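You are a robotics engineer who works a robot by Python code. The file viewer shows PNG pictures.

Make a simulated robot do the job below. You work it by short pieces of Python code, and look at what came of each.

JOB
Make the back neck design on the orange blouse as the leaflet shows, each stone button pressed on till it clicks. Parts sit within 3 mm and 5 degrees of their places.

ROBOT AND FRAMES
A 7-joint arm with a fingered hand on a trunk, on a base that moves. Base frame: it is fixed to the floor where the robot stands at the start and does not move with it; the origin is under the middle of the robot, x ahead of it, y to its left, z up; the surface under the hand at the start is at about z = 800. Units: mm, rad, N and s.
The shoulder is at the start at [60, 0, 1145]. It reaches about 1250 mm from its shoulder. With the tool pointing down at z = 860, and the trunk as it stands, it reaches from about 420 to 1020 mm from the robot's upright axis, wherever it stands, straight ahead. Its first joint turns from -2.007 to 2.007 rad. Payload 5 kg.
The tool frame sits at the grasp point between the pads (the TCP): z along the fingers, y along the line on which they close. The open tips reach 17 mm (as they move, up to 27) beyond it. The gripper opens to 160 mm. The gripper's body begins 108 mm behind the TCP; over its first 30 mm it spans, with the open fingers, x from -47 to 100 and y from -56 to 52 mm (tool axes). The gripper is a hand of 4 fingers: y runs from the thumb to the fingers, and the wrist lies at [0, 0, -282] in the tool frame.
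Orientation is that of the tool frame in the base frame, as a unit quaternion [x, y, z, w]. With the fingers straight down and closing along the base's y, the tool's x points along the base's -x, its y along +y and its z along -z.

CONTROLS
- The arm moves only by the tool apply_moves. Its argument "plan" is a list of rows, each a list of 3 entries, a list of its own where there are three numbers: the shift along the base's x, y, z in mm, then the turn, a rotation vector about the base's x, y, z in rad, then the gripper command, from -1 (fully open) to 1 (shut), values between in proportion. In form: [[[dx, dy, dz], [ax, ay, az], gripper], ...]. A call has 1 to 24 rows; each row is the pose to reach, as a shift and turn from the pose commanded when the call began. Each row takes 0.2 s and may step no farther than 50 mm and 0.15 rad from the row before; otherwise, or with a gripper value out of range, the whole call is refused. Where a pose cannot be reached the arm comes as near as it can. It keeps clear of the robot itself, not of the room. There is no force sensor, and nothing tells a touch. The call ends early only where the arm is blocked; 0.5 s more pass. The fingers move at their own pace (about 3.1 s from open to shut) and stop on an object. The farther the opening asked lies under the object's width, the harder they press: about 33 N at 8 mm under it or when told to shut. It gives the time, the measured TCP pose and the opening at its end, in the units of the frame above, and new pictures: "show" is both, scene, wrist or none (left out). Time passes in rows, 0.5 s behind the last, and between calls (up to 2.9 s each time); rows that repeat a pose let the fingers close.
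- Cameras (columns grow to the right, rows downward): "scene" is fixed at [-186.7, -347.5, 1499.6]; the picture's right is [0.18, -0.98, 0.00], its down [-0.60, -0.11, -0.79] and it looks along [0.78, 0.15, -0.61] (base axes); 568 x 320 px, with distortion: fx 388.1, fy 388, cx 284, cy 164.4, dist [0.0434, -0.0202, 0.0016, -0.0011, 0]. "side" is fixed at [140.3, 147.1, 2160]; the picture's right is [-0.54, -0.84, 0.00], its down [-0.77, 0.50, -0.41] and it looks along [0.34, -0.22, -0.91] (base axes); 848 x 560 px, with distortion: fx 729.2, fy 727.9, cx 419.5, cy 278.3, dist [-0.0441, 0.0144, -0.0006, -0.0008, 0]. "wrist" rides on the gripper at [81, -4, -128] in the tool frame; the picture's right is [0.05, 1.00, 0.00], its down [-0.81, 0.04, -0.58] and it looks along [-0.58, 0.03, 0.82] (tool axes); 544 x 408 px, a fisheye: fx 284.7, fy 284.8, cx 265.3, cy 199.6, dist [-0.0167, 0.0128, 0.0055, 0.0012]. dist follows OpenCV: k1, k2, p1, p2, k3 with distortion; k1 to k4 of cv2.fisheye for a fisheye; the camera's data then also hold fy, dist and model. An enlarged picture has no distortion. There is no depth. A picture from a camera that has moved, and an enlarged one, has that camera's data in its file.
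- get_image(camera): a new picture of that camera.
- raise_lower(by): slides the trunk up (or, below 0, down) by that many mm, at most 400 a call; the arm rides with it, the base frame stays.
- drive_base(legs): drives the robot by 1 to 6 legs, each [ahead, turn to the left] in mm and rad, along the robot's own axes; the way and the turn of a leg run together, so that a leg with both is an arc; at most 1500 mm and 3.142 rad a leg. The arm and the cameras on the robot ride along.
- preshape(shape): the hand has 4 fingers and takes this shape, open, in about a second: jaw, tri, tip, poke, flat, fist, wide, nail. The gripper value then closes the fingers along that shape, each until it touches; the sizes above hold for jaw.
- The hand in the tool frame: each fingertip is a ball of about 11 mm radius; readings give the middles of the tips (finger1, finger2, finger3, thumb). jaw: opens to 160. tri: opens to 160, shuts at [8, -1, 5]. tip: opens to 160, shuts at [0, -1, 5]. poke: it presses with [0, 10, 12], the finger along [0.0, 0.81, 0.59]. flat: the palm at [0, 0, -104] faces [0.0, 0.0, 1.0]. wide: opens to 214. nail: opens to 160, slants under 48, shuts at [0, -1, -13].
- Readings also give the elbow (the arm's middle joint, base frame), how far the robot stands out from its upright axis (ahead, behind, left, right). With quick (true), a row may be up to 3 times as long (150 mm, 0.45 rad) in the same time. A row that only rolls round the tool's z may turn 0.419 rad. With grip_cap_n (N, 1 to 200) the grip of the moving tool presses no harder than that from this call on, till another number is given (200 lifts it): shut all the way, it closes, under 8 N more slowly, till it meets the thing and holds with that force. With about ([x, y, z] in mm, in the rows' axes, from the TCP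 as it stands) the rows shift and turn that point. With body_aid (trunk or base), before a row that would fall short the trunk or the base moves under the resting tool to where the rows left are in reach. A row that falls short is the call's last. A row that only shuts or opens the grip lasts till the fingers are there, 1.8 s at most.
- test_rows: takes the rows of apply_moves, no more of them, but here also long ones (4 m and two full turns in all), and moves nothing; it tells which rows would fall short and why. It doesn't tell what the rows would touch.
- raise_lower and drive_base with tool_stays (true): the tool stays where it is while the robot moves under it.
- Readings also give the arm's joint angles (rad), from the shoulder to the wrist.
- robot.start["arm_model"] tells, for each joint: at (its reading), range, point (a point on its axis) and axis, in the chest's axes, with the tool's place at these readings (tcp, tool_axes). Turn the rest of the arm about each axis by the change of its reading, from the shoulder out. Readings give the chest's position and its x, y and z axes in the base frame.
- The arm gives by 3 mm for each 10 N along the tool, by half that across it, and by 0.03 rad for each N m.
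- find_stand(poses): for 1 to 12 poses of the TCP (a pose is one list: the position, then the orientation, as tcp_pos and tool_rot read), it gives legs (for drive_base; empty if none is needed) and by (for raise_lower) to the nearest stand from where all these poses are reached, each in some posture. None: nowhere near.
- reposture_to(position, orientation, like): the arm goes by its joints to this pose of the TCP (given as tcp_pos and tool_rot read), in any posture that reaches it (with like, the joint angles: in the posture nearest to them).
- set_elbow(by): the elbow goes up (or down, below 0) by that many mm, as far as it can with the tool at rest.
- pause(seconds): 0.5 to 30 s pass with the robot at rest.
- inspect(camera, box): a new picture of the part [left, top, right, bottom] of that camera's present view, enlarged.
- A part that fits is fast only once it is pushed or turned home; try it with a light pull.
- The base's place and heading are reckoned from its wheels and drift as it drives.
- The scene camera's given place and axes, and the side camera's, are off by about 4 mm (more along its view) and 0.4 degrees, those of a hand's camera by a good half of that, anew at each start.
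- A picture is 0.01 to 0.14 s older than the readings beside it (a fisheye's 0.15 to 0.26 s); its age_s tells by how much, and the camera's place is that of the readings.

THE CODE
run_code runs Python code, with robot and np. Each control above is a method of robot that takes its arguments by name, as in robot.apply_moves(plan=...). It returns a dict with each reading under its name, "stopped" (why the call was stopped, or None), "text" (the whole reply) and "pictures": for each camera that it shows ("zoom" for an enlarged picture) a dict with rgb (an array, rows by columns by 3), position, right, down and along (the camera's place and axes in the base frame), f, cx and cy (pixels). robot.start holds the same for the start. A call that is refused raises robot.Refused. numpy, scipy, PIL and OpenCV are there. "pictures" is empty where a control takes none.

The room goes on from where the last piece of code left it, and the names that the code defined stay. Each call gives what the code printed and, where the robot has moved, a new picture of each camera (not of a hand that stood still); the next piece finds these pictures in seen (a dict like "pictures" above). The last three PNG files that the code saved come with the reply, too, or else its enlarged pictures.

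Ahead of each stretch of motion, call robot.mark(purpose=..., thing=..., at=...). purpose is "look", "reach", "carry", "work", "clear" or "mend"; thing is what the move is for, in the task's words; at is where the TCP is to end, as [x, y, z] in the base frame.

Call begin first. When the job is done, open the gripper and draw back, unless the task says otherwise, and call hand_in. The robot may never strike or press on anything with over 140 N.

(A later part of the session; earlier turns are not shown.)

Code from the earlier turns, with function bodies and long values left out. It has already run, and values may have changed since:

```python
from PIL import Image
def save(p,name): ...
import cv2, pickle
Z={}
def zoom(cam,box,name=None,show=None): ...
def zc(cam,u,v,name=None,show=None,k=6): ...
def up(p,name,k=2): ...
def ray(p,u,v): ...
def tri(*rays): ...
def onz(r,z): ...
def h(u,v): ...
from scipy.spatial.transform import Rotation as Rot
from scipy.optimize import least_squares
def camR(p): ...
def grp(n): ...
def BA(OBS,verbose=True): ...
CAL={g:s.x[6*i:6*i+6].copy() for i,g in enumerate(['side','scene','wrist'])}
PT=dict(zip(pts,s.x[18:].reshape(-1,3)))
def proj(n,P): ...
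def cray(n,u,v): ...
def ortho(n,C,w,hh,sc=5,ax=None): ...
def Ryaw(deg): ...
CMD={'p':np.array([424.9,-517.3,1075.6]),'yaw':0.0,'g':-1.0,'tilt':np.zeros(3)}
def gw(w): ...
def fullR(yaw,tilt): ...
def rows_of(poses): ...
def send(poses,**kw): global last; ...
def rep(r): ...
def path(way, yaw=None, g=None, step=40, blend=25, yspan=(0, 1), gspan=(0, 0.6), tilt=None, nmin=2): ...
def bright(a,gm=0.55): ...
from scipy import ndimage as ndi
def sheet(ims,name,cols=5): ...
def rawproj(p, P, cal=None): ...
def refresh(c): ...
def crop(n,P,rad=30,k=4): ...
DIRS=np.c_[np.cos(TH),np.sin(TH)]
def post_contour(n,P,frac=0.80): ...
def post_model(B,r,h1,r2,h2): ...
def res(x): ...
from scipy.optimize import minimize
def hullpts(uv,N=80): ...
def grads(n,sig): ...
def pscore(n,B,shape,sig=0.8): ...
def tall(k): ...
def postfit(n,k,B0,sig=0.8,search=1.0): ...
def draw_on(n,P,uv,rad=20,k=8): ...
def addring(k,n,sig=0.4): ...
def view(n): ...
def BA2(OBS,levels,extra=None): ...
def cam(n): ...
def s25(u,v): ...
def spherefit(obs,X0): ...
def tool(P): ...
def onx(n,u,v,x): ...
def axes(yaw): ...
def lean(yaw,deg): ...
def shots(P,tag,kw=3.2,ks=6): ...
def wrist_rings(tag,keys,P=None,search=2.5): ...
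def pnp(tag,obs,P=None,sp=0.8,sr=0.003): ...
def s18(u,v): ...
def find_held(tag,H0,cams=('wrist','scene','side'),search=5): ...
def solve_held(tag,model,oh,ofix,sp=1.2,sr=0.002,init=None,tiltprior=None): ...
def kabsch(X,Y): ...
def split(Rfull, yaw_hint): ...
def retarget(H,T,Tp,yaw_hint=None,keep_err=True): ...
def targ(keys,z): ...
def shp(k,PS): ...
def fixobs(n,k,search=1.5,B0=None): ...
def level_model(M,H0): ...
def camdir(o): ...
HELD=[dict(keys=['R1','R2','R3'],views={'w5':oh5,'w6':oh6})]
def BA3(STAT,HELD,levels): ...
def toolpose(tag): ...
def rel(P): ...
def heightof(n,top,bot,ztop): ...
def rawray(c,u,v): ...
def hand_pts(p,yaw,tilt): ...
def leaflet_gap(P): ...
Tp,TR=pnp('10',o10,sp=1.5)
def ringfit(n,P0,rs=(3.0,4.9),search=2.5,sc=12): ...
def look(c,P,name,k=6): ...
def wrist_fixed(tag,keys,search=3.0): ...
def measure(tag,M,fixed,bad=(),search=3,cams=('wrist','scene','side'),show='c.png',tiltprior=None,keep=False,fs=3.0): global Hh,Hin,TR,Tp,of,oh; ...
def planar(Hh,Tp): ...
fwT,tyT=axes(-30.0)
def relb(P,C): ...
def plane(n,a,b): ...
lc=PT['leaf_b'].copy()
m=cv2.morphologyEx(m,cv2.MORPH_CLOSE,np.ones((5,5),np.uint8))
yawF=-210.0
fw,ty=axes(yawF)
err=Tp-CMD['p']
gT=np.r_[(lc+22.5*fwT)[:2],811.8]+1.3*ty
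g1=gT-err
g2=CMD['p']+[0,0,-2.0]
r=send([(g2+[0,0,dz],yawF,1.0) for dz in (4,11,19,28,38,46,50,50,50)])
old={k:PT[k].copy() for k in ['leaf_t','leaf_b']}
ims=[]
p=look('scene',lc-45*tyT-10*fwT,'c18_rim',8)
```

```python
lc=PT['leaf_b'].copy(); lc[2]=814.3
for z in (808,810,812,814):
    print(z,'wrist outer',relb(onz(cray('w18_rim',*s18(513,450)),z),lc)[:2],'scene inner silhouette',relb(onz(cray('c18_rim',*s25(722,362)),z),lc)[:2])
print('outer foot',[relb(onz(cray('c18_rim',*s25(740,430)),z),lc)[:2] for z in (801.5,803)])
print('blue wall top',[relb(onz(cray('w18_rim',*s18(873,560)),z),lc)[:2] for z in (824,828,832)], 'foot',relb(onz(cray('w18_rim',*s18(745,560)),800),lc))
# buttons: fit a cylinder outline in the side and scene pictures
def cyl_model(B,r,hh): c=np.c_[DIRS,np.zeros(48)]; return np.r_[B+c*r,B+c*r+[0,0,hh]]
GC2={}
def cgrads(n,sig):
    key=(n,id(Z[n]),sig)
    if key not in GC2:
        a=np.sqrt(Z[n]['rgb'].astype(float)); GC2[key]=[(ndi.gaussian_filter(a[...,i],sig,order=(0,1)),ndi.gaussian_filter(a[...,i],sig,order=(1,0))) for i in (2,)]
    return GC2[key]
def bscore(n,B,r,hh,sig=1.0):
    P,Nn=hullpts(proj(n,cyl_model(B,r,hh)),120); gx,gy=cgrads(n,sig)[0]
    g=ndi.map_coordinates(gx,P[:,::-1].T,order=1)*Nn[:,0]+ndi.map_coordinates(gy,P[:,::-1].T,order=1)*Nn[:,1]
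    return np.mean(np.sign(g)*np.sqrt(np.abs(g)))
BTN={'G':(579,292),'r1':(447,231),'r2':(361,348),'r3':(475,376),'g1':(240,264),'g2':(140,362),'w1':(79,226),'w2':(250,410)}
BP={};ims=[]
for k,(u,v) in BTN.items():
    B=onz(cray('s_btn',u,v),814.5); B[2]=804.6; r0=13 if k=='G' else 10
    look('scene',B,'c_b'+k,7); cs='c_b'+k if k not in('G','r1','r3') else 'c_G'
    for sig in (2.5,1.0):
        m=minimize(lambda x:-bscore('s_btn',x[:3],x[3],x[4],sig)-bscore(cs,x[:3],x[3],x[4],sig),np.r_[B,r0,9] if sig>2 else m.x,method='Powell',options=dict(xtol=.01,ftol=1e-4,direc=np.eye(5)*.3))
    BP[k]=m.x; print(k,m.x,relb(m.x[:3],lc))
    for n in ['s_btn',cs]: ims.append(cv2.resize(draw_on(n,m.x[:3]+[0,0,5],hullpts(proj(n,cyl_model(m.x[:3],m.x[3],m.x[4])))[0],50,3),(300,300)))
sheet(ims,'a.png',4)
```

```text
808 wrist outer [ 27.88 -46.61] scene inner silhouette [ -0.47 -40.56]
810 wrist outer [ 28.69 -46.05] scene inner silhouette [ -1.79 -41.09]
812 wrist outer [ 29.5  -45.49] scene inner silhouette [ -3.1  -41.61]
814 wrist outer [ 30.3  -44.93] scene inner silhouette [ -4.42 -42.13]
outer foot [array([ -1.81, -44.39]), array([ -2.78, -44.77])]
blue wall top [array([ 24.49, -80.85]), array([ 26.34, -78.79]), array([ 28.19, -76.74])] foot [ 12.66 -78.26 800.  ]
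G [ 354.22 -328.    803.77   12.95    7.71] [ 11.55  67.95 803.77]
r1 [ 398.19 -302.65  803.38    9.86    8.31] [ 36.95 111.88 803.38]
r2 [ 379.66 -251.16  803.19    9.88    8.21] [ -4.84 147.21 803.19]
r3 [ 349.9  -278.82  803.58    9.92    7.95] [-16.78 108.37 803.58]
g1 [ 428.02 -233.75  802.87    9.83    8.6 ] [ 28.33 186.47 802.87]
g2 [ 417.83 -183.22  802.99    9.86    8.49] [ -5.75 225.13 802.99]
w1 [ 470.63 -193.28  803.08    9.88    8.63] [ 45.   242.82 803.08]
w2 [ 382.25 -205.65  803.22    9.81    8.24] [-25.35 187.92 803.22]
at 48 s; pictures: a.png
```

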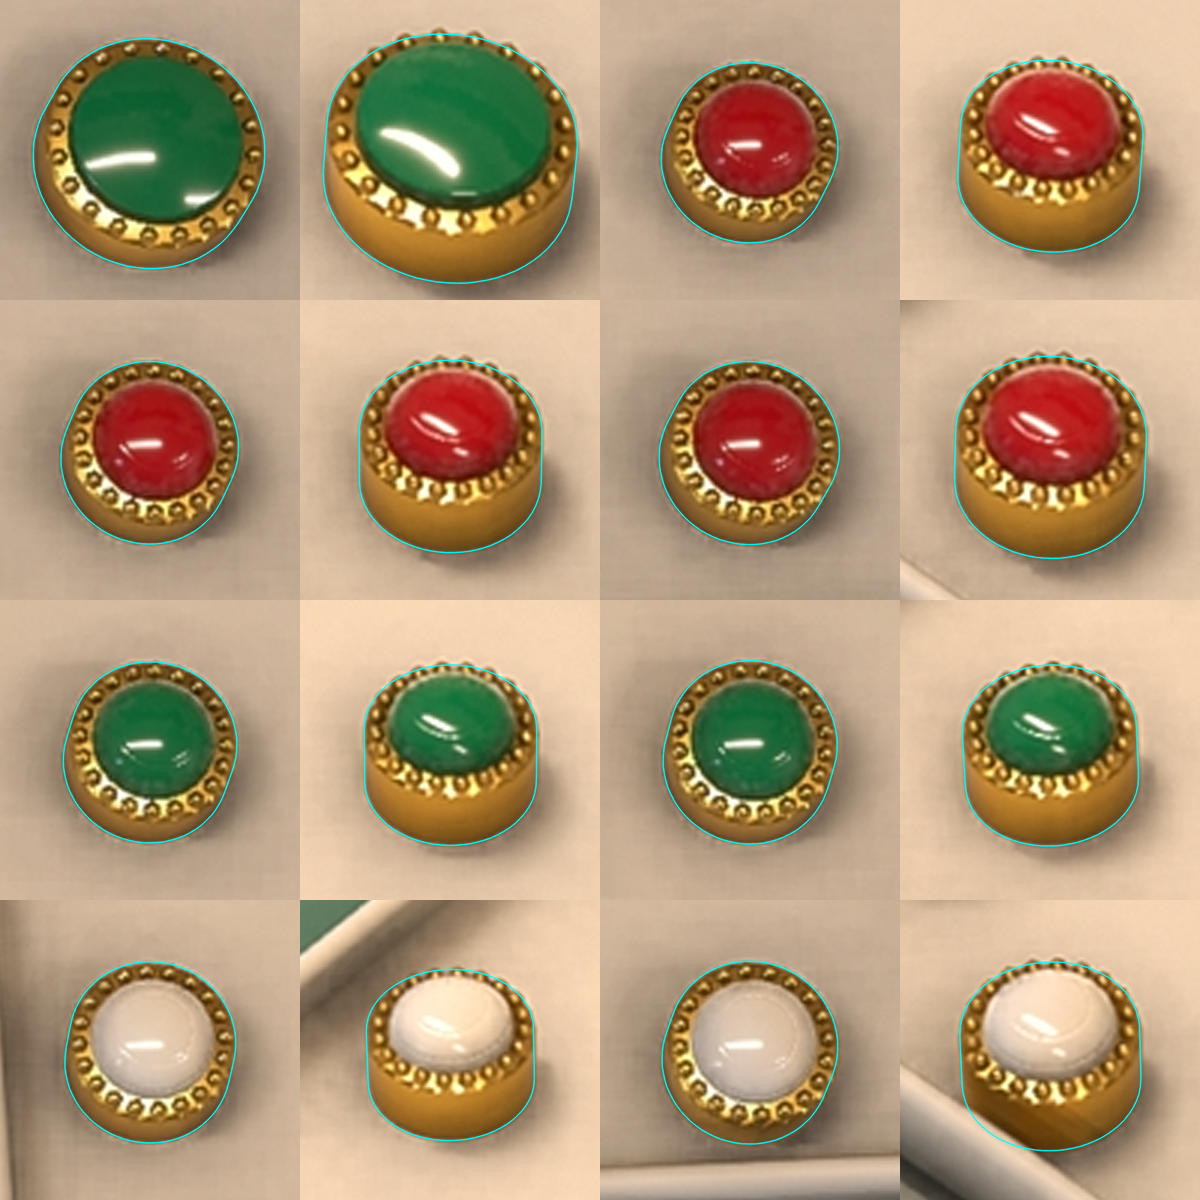

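```python
gT=np.r_[(lc+23*fwT)[:2],810.7]+1.9*ty
g1=gT-np.array([1.4,-0.66,-0.88])
robot.mark(purpose='mend',thing='leaf',at=[float(a) for a in gT])
tl=lean(yawF,2.6); p0=CMD['p'].copy()
P=[(p0,yawF,gw(47.5),CMD['tilt'])]+[(p0+(g1-p0)*np.array([min(1,2*f),min(1,2*f),f]),yawF,gw(47.5),tl) for f in (.15,.35,.55,.75,.9,.97,1,1,1)]
r=send(P)
shots(gT,'19',kw=2.2,ks=5)
measure('19',None,['leaf_t','leaf_b','bow_b']); print('leaf holes in tool',tool(PT['leaf_t']),tool(PT['leaf_b']))
```

```text
t 51.0 tcp [328.3, -392.9, 811.4] err [ 0.49  0.65 -0.18] rot err deg [ 0.41 -0.21  0.09] w 45.7
  tips [[30.2, 124.7, -15.4], [0.0, 34.3, -10.5], [-29.9, 125.1, -14.9], [-0.4, -35.0, -14.4]] q [0.623, 0.639, -0.374, 2.295, 0.691, 0.291, 0.499] elbow [320.7, -206.3, 1518.5]
leaf_t [-2.44  0.42] 9.0; leaf_b [-2.55  0.46] 9.0; bow_b [-2.44  0.01] 9.0; 
pnp 19 TCP true-read [ 2.26 -0.26 -0.44] rot [ 0.02 -0.03  0.2 ] res px [ 1.26 -0.04 -0.31  0.02 -0.76 -0.  ]
leaf_t [0.05 0.08] 9.0; leaf_b [-0.01 -0.02] 9.0; bow_b [-0.03 -0.08] 9.0; 
pnp 19 TCP true-read [ 2.24 -0.26 -0.46] rot [ 0.02 -0.03  0.21] res px [ 1.17  0.01 -0.27 -0.02 -0.76 -0.02]
TCP [ 330.54 -393.16  810.94] minus cmd [ 2.73  0.4  -0.64]
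leaf holes in tool [12.28  0.21 -3.69] [-23.62  -0.31  -3.75]
at 51 s; pictures: scene, wrist, side, a.png, b.png, c.png
```

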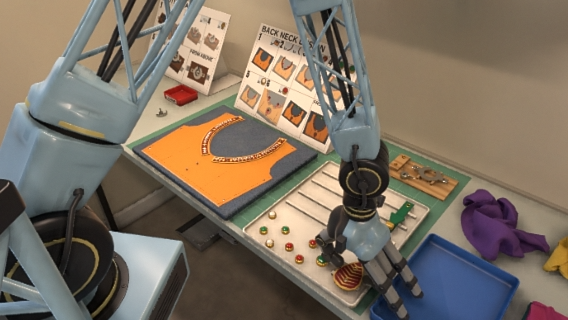

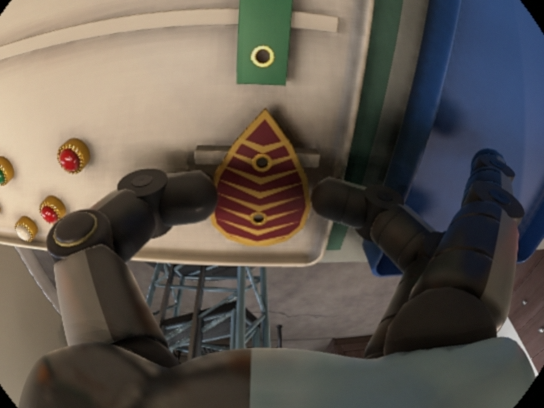

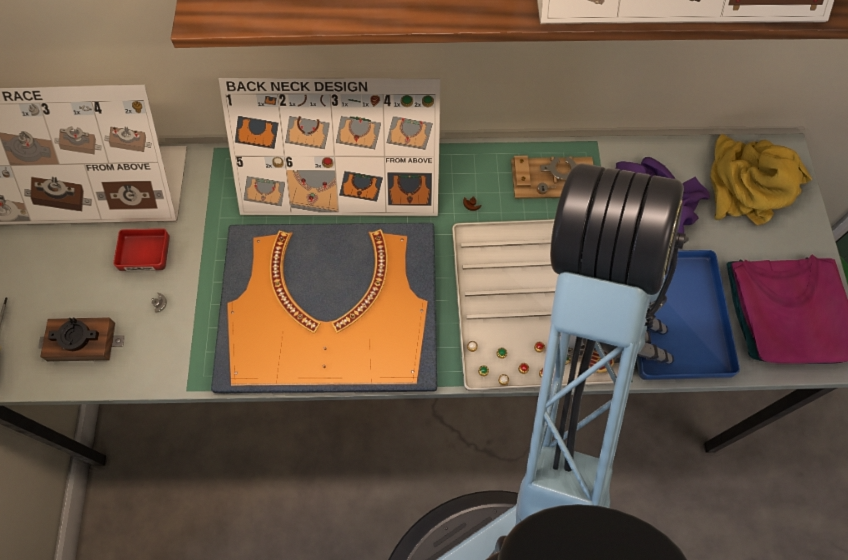

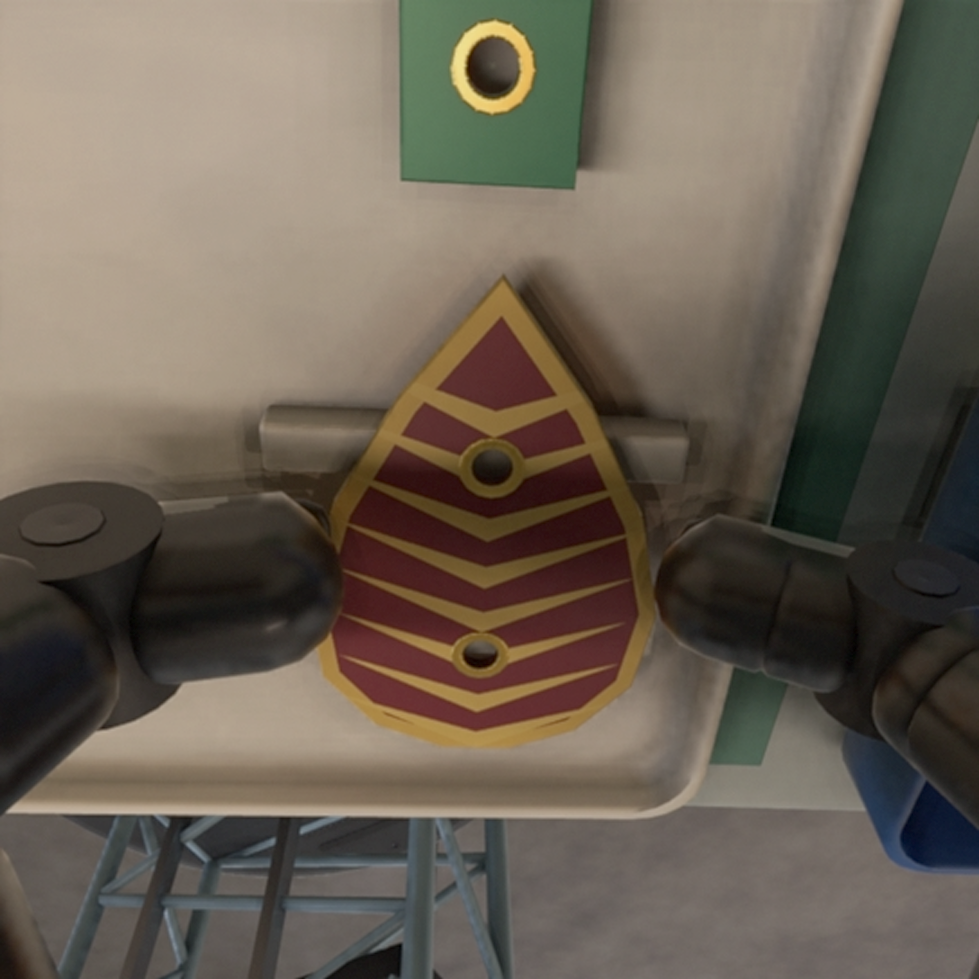

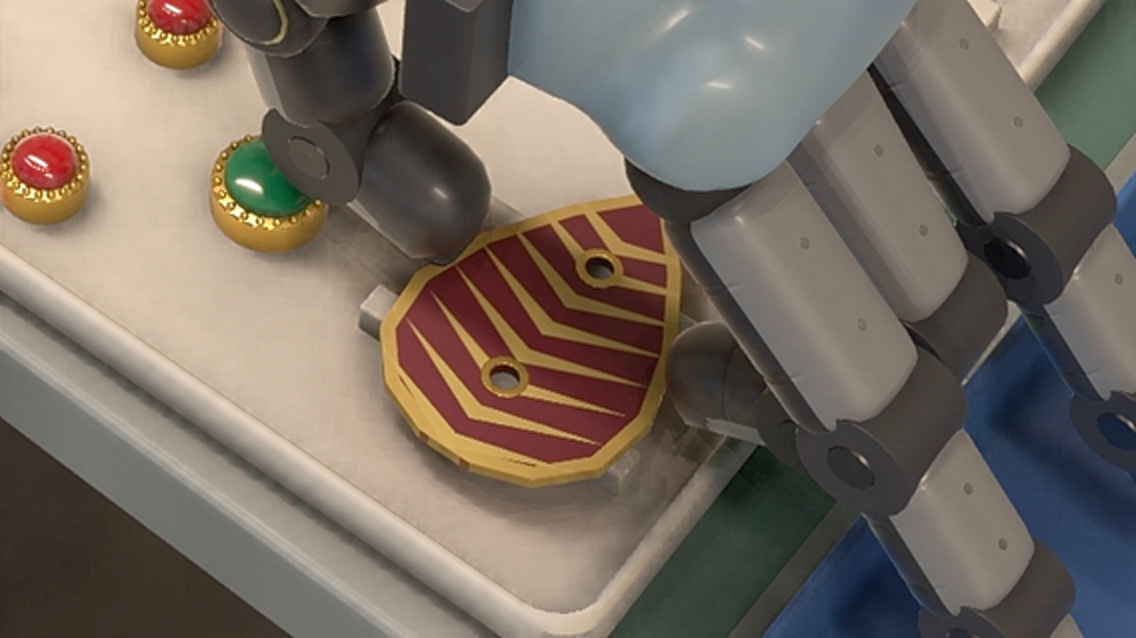

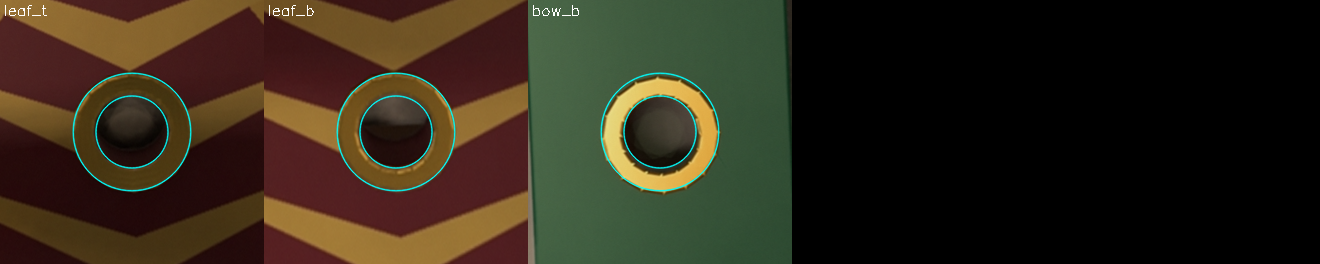

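```python
a=look('wrist',Tp+TR.apply([2,-28,-1]),'w19_t',8)['rgb']; b=look('wrist',Tp+TR.apply([2,28,0]),'w19_f',8)['rgb']
Image.fromarray(bright(np.hstack([a,b]),.5)).save('a.png')
p=look('scene',Tp+TR.apply([0,-25,-1]),'c19_t',12); Image.fromarray(bright(cv2.resize(p['rgb'],None,fx=2,fy=2,interpolation=cv2.INTER_CUBIC),.6)).save('b.png')
```

```text
at 51 s; pictures: a.png, b.png
```

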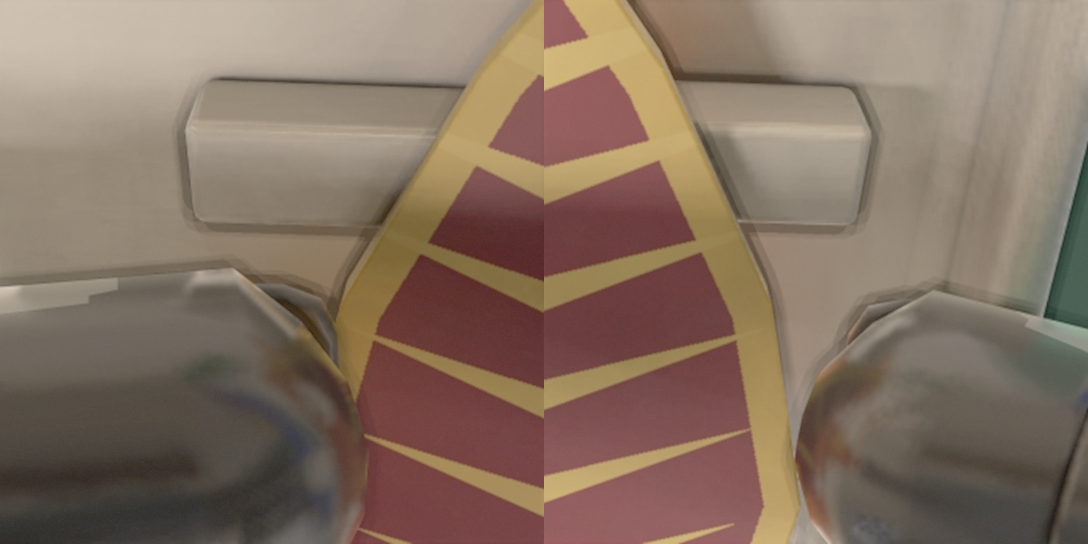

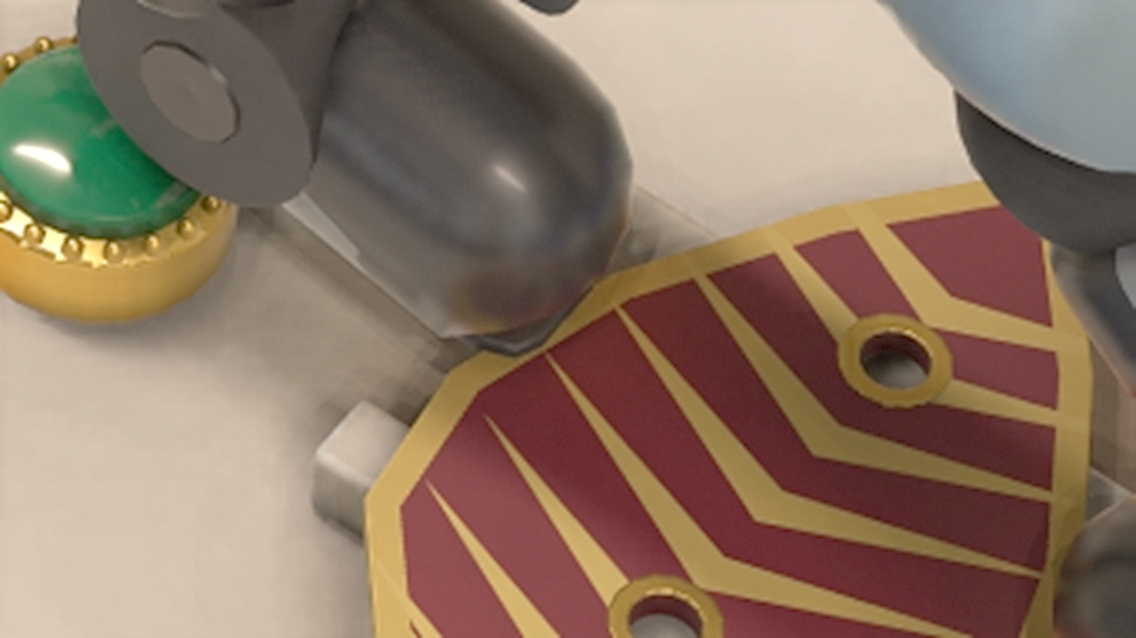

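```python
for w in (3,4,5,6):
    a=onx('w19_t',324,301,w); b=onx('c19_t',*h(517,355),-w); print(w,a,b,(Tp+TR.apply(a))[2],(Tp+TR.apply(b))[2])
for w in (3,4,5,6): a=onx('w19_f',868-544,308,w); print('finger',w,a,(Tp+TR.apply(a))[2])
ims=[]
for k in ['leaf_t','leaf_b']:
    look('scene',PT[k],'c19_'+k); Q,uv,vis=ringfit('c19_'+k,PT[k],search=2); print(k,Q-PT[k])
Pth=tri(cray('c19_t',*h(188,90)),(Tp+TR.apply([-13,0,0]),TR.apply([0,1,0.])))
print('thumb knuckle cap',onx('c19_t',*h(188,90),-13))
```

```text
3 [  3.   -25.63  -1.65] [ -3.   -28.33   3.04] 811.6479491448349 806.8591559343552
4 [  4.   -25.32  -3.34] [ -4.   -27.75   1.61] 813.3529338808584 808.3120014706179
5 [  5.   -25.    -5.04] [ -5.   -27.18   0.18] 815.0579186168818 809.7648470068806
6 [  6.   -24.68  -6.73] [ -6.   -26.61  -1.25] 816.7629033529053 811.2176925431434
finger 3 [ 3.   31.45 -1.1 ] 813.1990427465062
finger 4 [ 4.   31.01 -2.8 ] 814.8834782514284
finger 5 [ 5.   30.57 -4.51] 816.5679137563505
finger 6 [ 6.   30.13 -6.21] 818.2523492612728
leaf_t [ 0.22 -0.07  0.  ]
leaf_b [ 0.22 -0.14  0.  ]
thumb knuckle cap [-13.   -57.69 -19.93]
at 51 s; pictures: 463_zoom.png, 464_zoom.png
```

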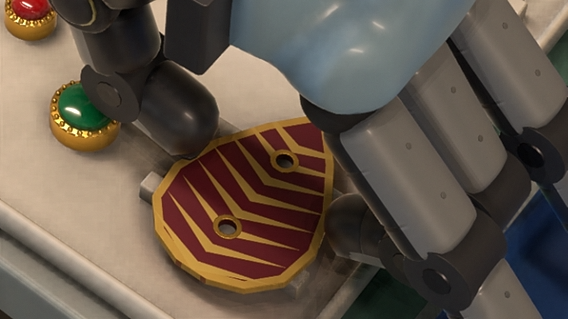

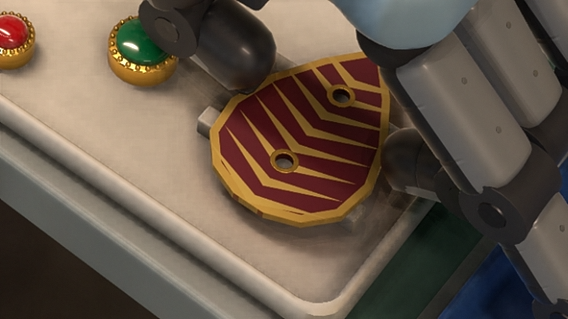

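```python
o_,R_=cam('w19_t'); CAMT=(tool(o_),TR.inv().as_matrix()@R_); print(CAMT)
def toolortho(n,x,y0,y1,z0,z1,sc=12):
    yy,zz=np.meshgrid(np.arange(y0,y1,1/sc),np.arange(z0,z1,1/sc)); P=np.stack([np.full_like(yy,x),yy,zz],-1)
    q=(P-CAMT[0])@CAMT[1]; p=Z[n]; m=np.stack([p['f']*q[...,0]/q[...,2]+p['cx'],p['f']*q[...,1]/q[...,2]+p['cy']],-1).astype(np.float32)
    im=bright(cv2.remap(p['rgb'],m[...,0],m[...,1],cv2.INTER_CUBIC),.5).copy()
    for y in range(int(np.ceil(y0/10))*10,int(y1),10): cv2.line(im,(int((y-y0)*sc),0),(int((y-y0)*sc),im.shape[0]),(0,255,255),1); cv2.putText(im,str(y),(int((y-y0)*sc)+2,12),0,.4,(0,255,255))
    for z in range(int(np.ceil(z0/5))*5,int(z1),5): cv2.line(im,(0,int((z-z0)*sc)),(im.shape[1],int((z-z0)*sc)),(0,255,255) if z else (255,0,0),1)
    cv2.putText(im,n,(5,im.shape[0]-8),0,.6,(255,255,0),2); return im
sheet([toolortho(n,4.5,-45,45,-15,10,9) for n in ['w2_m','w3_m','w10_m','w16_m','w17_m','w18_m','w19_m','w4_m']],'a.png',2)
```

```text
(array([  78.48,   -1.68, -129.55]), array([[ 0.05, -0.82, -0.57],
       [ 1.  ,  0.04,  0.03],
       [ 0.  , -0.58,  0.82]]))
at 51 s; pictures: a.png
```

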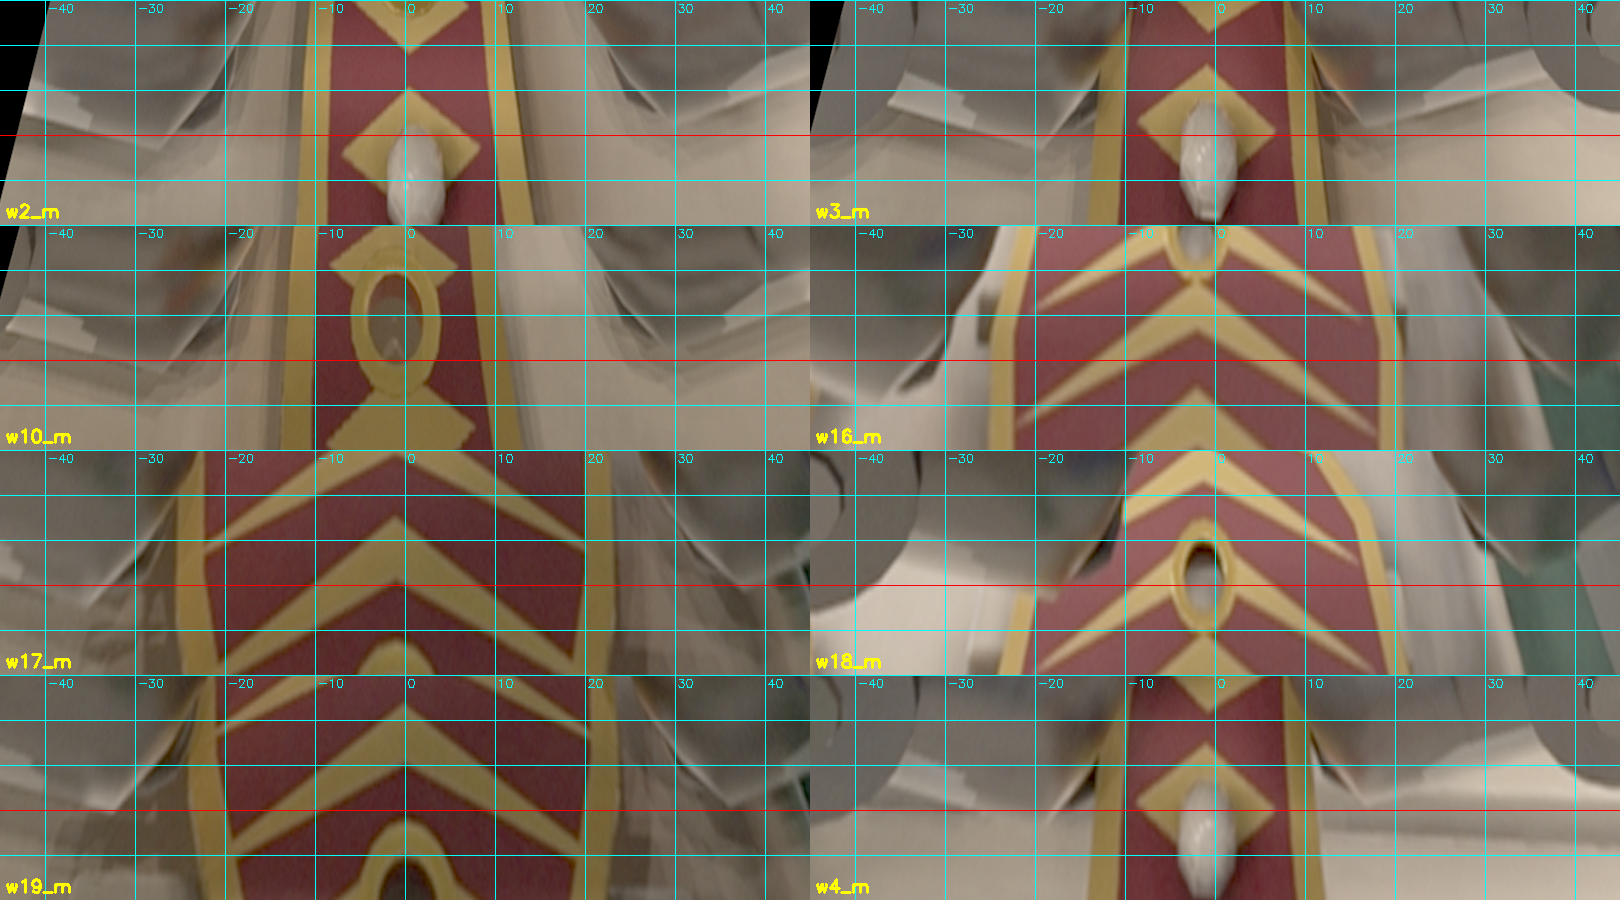

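```python
Rn=np.c_[[0.0514,0.9987,0.0006],[-0.8149,0.0423,-0.5781],[-0.5774,0.0293,0.816]]; U,_,Vt=np.linalg.svd(Rn); Rn=U@Vt
cw=CAL['wrist']; MOUNT=(np.array([81.,-4,-128])+Rn@cw[:3],Rn@Rot.from_rotvec(cw[3:]).as_matrix()); print(MOUNT[0])
def toolfrom(n):
    o,R=cam(n); TRm=R@MOUNT[1].T; return o-TRm@MOUNT[0],Rot.from_matrix(TRm)
def anyname(tag): return [n for n in Z if n.startswith('w'+tag+'_')][-1]
for tag,keys in [('2',['R2']),('10',['L2n']),('16',[]),('17',[]),('18',[]),('19',['leaf_t','leaf_b'])]:
    p_,R_=toolfrom(anyname(tag)); print(tag,p_,np.degrees(split(R_,-210)[1]),[R_.inv().apply(PT[k]-p_) for k in keys],[R_.inv().apply(old[k]-p_) for k in old] if tag=='17' else '')
p_,R_=toolfrom('w6_hR2'); print('held R',[R_.inv().apply(v-p_) for v in HELD[0]['H'].values()])
p_,R_=toolfrom('w13_hL2'); print('held L',[R_.inv().apply(np.array(v)-p_) for v in ([865.34,7.58,843.71],[781.51,62.8,840.31],[695.24,60.39,840.34])],p_)
CAMT=MOUNT
sheet([toolortho(n,6,-45,45,-15,10,9) for n in ['w2_m','w4_m','w10_m','w16_m','w17_m','w18_m','w19_m','w11_m']],'a.png',2)
```

```text
[  80.22   -3.15 -129.14]
2 [ 516.09 -401.91  812.2 ] [ 2.6  -1.48  0.  ] [array([-5.55, -0.88, -2.15])] 
10 [ 570.28 -307.59  809.39] [-3.21  1.8   0.  ] [array([ 6.5 , -2.65, -5.09])] 
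16 [ 330.93 -393.82  847.  ] [-1.78  1.03  0.  ] [] 
17 [ 327.73 -392.18  813.24] [-0.76  0.41  0.  ] [] [array([15.54, -2.64, -1.43]), array([-20.37,  -2.61,  -1.48])]
18 [ 327.46 -393.    860.28] [-0.88  0.46  0.  ] [] 
19 [ 328.35 -393.67  811.36] [-1.87  1.03  0.  ] [array([13.93, -1.34, -3.32]), array([-21.97,  -1.85,  -3.4 ])] 
held R [array([-97.23,  38.92,  -0.76]), array([-5.45, -1.85, -4.11]), array([79.09, 14.44, -3.92])]
held L [array([97.91, 38.48, -1.87]), array([ 5.96, -1.88, -4.45]), array([-78.67,  15.03,  -4.37])] [775.32  61.49 835.96]
at 51 s; pictures: a.png
```

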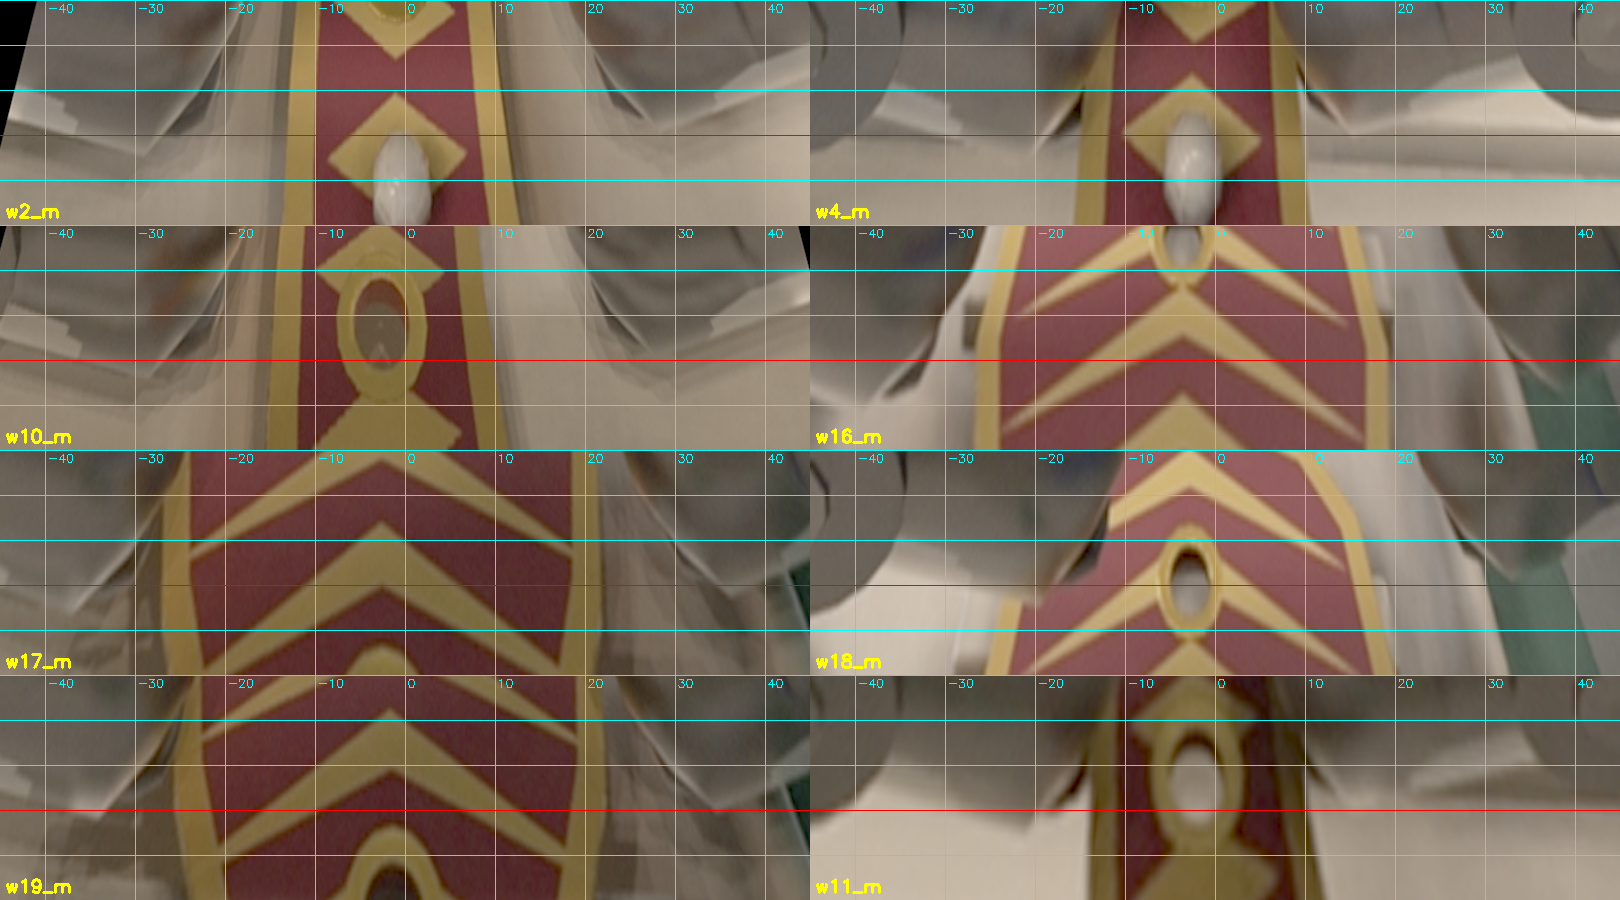

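```python
r1=cray('w19_m',*s18(480,815)); r2=cray('c18_rim',*s25(230,418))
for rad in (1.25,1.5,2):
    rows=[];rhs=[]
    for (o,d) in (r1,r2):
        d2=np.array([d@fwT,d[2]]); d2/=np.linalg.norm(d2); nn=np.array([-d2[1],d2[0]]); nn*=np.sign(nn[1]); o2d=np.array([(o-lc)@fwT,o[2]])
        rows.append(nn); rhs.append(nn@o2d-rad)
    c=np.linalg.solve(rows,rhs); print(rad,'front rim centre x',c[0],'top z',c[1]+rad)
p=look('scene',lc-40*fwT+0*tyT,'c19_rim',12); up(p,'a.png')
print(proj('c19_rim',onz(r2,811)))
```

```text
1.25 front rim centre x -41.524944230998685 top z 812.8484687476633
1.5 front rim centre x -41.584092030391425 top z 812.712294616911
2 front rim centre x -41.70238762917685 top z 812.4399463554063
[317.57 198.19]
at 51 s; pictures: a.png
```

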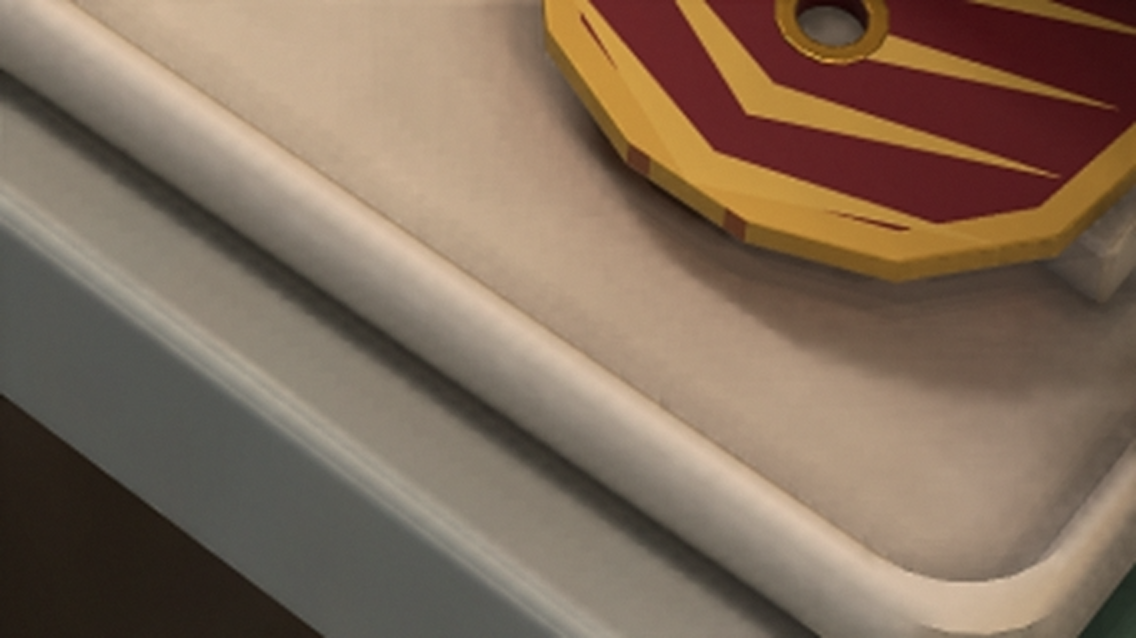

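```python
def pnp(tag,obs,P=None,sp=1.5,sr=0.002):
    P=PT if P is None else P; v='w'+tag
    def res(x):
        CAL[v]=x; r=[]
        for k,n,u,vv,sg in obs: r+=list((proj(n,P[k])-[u,vv])/sg)
        return np.r_[r,x[:3]/sp,x[3:]/sr]
    f=least_squares(res,np.zeros(6),x_scale=[1,1,1,.001,.001,.001],loss='soft_l1',f_scale=2); CAL[v]=f.x
    print('pnp',tag,f.x[:3],np.degrees(f.x[3:]),'res',f.fun[:-6])
    return toolfrom(obs[0][1])
_sh=solve_held
def solve_held(tag,*a,**k):
    H,_,_=_sh(tag,*a,**k); return (H,)+toolfrom(anyname(tag))
Tp,TR=toolfrom('w19_m'); p0=CMD['p'].copy(); tl=CMD['tilt']
d=TR.apply([1.5,-1.25,0]); d[2]=0
r=send([(p0+[0,0,4],yawF,gw(47.5)),(p0+d*.5+[0,0,5],yawF,gw(47.5)),(p0+d+[0,0,5],yawF,gw(52)),(p0+d+[0,0,5],yawF,gw(52)),(p0+d+[0,0,3],yawF,gw(52)),(p0+d+[0,0,.6],yawF,gw(52)),(p0+d+[0,0,.6],yawF,gw(52)),(p0+d+[0,0,.6],yawF,gw(52))])
def leafcheck(tag):
    measure(tag,None,['bow_b','leaf_t','leaf_b']); print('leaf holes in tool',tool(PT['leaf_t']),tool(PT['leaf_b']),'tilt',np.degrees(split(TR,yawF)[1]))
    a=look('wrist',Tp+TR.apply([2,-28,-1]),'w%s_t'%tag,8)['rgb']; b=look('wrist',Tp+TR.apply([2,28,0]),'w%s_f'%tag,8)['rgb']
    Image.fromarray(bright(np.hstack([a,b]),.5)).save('a.png')
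    p=look('scene',Tp+TR.apply([0,0,-1]),'c%s_t'%tag,9); Image.fromarray(bright(cv2.resize(p['rgb'],None,fx=2,fy=2,interpolation=cv2.INTER_CUBIC),.6)).save('b.png')
leafcheck('20')
```

```text
t 52.7 tcp [329.8, -392.7, 811.9] err [ 0.06  0.51 -0.28] rot err deg [ 0.02  0.13 -0.02] w 51.3
  tips [[30.2, 124.7, -15.4], [-0.3, 36.5, -9.3], [-29.9, 125.1, -14.9], [0.4, -38.6, -11.3]] q [0.611, 0.642, -0.38, 2.293, 0.689, 0.288, 0.508] elbow [322.2, -203.9, 1517.8]
bow_b [-2.8   1.19] 9.0; leaf_t [-3.24  2.25] 9.0; leaf_b [-0.77  4.52] 9.0; 
pnp 20 [ 0.57 -2.84 -1.61] [-0.09  0.22 -1.16] res [  0.09   0.57  -4.68 -13.36  38.17   2.64]
bow_b [ 0.02 -0.01] 9.0; leaf_t [-2.83 -0.05] 9.0; leaf_b [-0.75  2.95] 9.0; 
pnp 20 [-0.11 -4.21  0.99] [-0.09  0.16 -0.44] res [  0.22   0.67 -13.56 -20.08  54.56   2.27]
TCP [ 329.71 -394.31  807.51] minus cmd [-0.03 -1.1  -4.67]
leaf holes in tool [12.41 -1.01 -7.22] [-23.49  -1.62  -7.17] tilt [-2.04  1.38  0.  ]
at 53 s; pictures: scene, wrist, side, c.png, a.png, b.png
```

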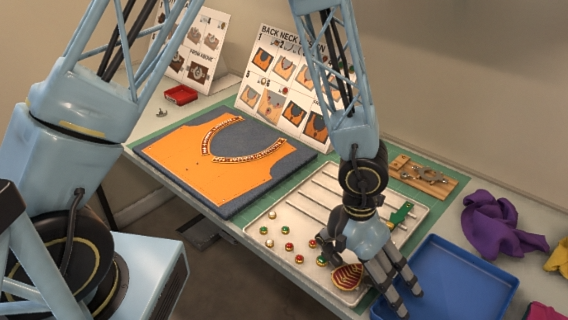

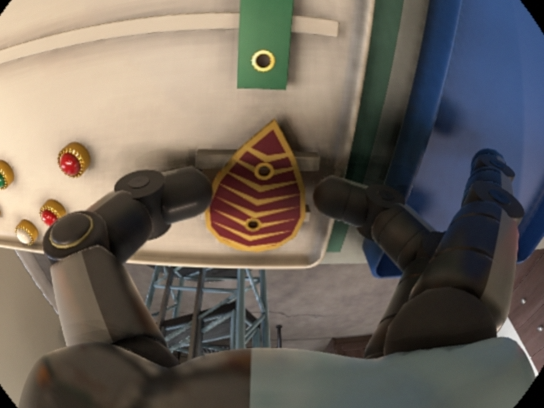

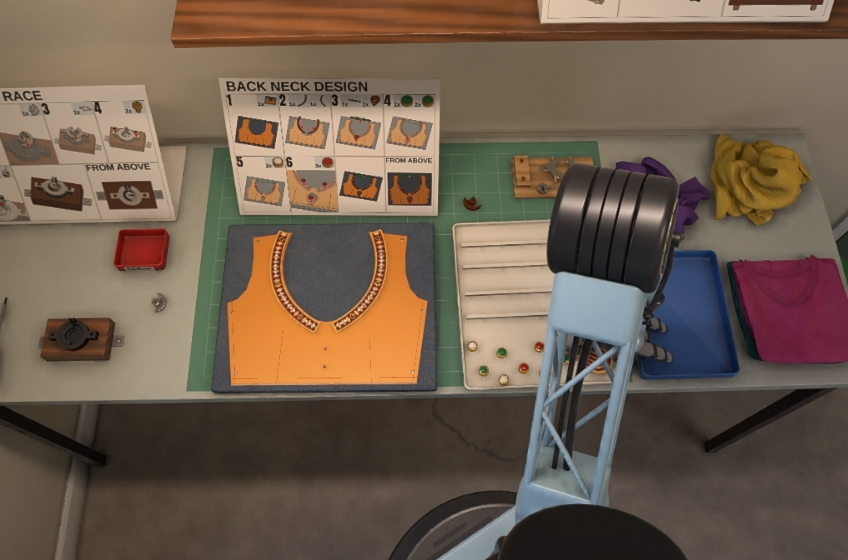

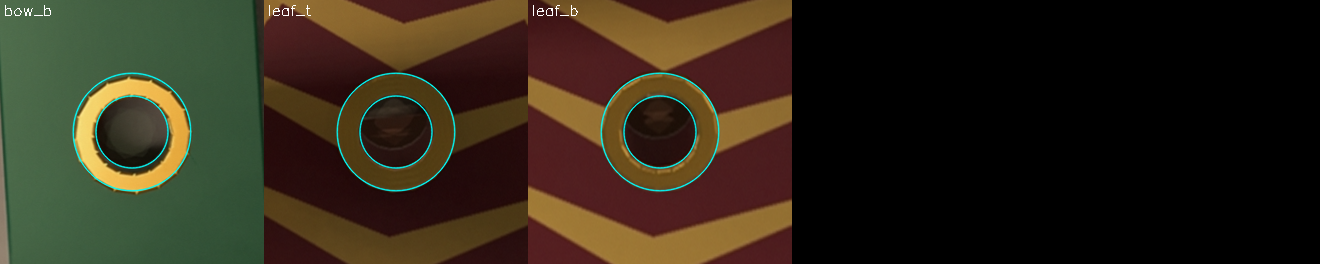

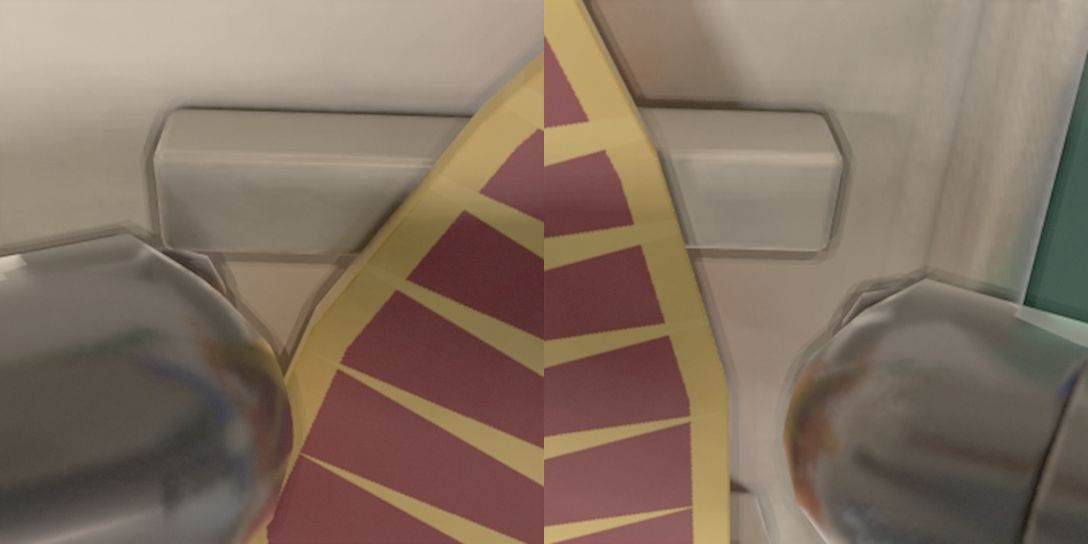

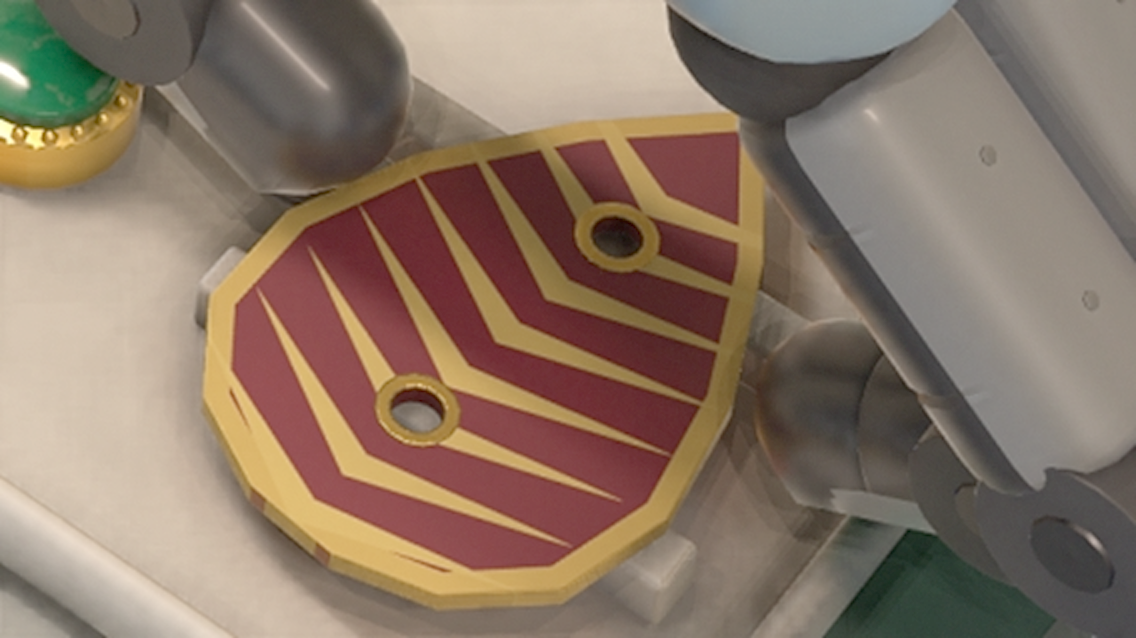

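```python
def releaf(tag):
    for k in ['leaf_t','leaf_b']:
        look('scene',PT[k],'c%s_%s'%(tag,k)); Q,uv,vis=ringfit('c%s_%s'%(tag,k),PT[k],search=7); print(k,relb(Q,PT[k])); PT[k]=Q
    d=PT['leaf_t']-PT['leaf_b']; print('leaf heading',np.degrees(np.arctan2(d[1],d[0])),np.linalg.norm(d))
releaf('20')
measure('20',None,['bow_b','leaf_t','leaf_b']); print('leaf holes in tool',tool(PT['leaf_t']),tool(PT['leaf_b']),'tilt',np.degrees(split(TR,yawF)[1]))
sheet([toolortho(n,6,-45,45,-15,10,9) for n in ['w20_t','w20_f']],'a.png',1)
```

```text
leaf_t [ -2.7   -0.81 814.64]
leaf_b [ -2.52   3.42 814.68]
leaf heading -37.2745706431609 36.012616892970975
bow_b [-2.8   1.19] 9.0; leaf_t [-2.53  1.47] 9.0; leaf_b [-2.22  1.39] 9.0; 
pnp 20 [-0.12 -2.35 -2.15] [-0.03  0.11 -0.25] res [-0.96  0.25  1.12 -1.1  -0.16  0.85]
bow_b [-0.02 -0.03] 9.0; leaf_t [-0.03  0.07] 9.0; leaf_b [ 0.04 -0.05] 9.0; 
pnp 20 [-0.12 -2.33 -2.19] [-0.02  0.11 -0.23] res [-0.9   0.21  0.99 -0.93 -0.11  0.73]
TCP [ 330.24 -394.28  811.09] minus cmd [ 0.51 -1.07 -1.09]
leaf holes in tool [ 9.27 -0.11 -3.58] [-26.43  -4.82  -3.75] tilt [-2.14  1.36  0.  ]
at 53 s; pictures: c.png, a.png
```

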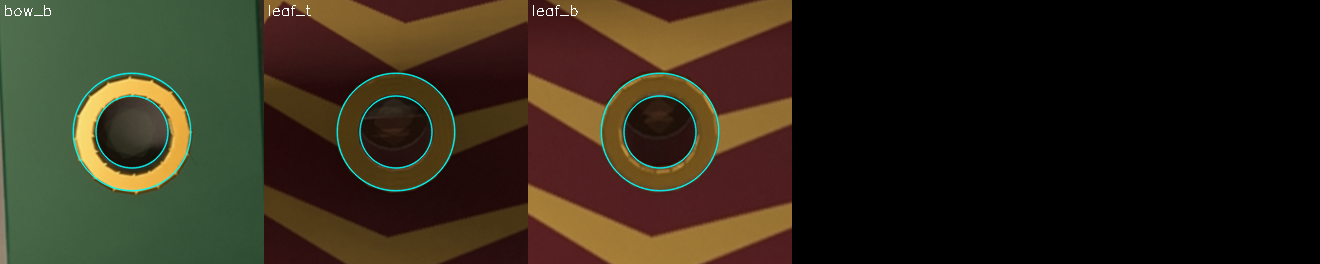

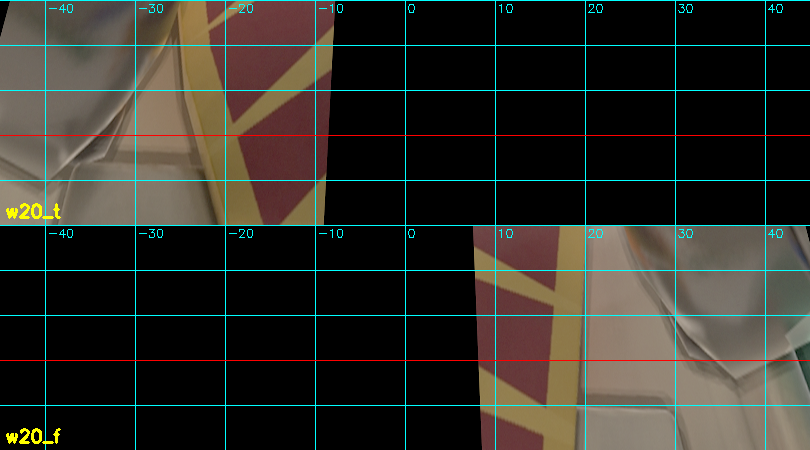

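```python
dl=PT['leaf_t']-PT['leaf_b']; dl[2]=0; dl/=np.linalg.norm(dl); yawF=-217.2; fw,ty=axes(yawF)
gT=np.r_[(PT['leaf_b']+21*dl)[:2],809.4]+0.8*ty
d=gT-Tp; print(d); p0=CMD['p'].copy(); tl=lean(yawF,2.4); y0=CMD['yaw']
dxy=np.r_[d[:2],0]
r=send([(p0+dxy*.5,(y0+yawF)/2,gw(52),tl),(p0+dxy,yawF,gw(52),tl),(p0+dxy+[0,0,d[2]-.3],yawF,gw(48.8),tl)]+[(p0+dxy+[0,0,d[2]-.3],yawF,gw(48.8),tl)]*2)
for c in ['side','scene','wrist']: refresh(c)
releaf('21'); leafcheck('21')
```

```text
[-4.24  4.08 -1.69]
t 54.2 tcp [325.0, -389.1, 808.1] err [-0.49  0.03 -2.09] rot err deg [-0.    0.04  0.  ] w 48.7
  tips [[30.2, 124.7, -15.4], [0.3, 35.0, -12.0], [-30.5, 124.0, -15.3], [0.0, -37.0, -12.2]] q [0.599, 0.649, -0.398, 2.302, 0.74, 0.291, 0.583] elbow [326.7, -203.4, 1518.4]
leaf_t [ -1.13  -1.61 814.64]
leaf_b [ -1.17  -2.01 814.68]
leaf heading -36.63752326310616 36.00147854598596
bow_b [-1.46 -0.42] 9.0; leaf_t [-1.49  0.12] 9.0; leaf_b [-1.41  0.16] 9.0; 
pnp 21 [-1.03 -1.09 -0.28] [-0.02  0.12 -0.29] res [-1.26  0.49  1.82 -1.32 -0.43  0.76]
bow_b [ 0.   -0.07] 9.0; leaf_t [-0.01  0.13] 9.0; leaf_b [ 0.01 -0.06] 9.0; 
pnp 21 [-1.03 -1.1  -0.23] [-0.03  0.12 -0.28] res [-1.29  0.52  2.01 -1.41 -0.5   0.81]
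TCP [ 325.29 -390.49  808.17] minus cmd [-0.2  -1.36 -2.02]
leaf holes in tool [14.46  0.66 -6.48] [-21.54   0.79  -6.42] tilt [-1.8   1.53  0.  ]
at 54 s; pictures: scene, wrist, side, c.png, a.png, b.png
```

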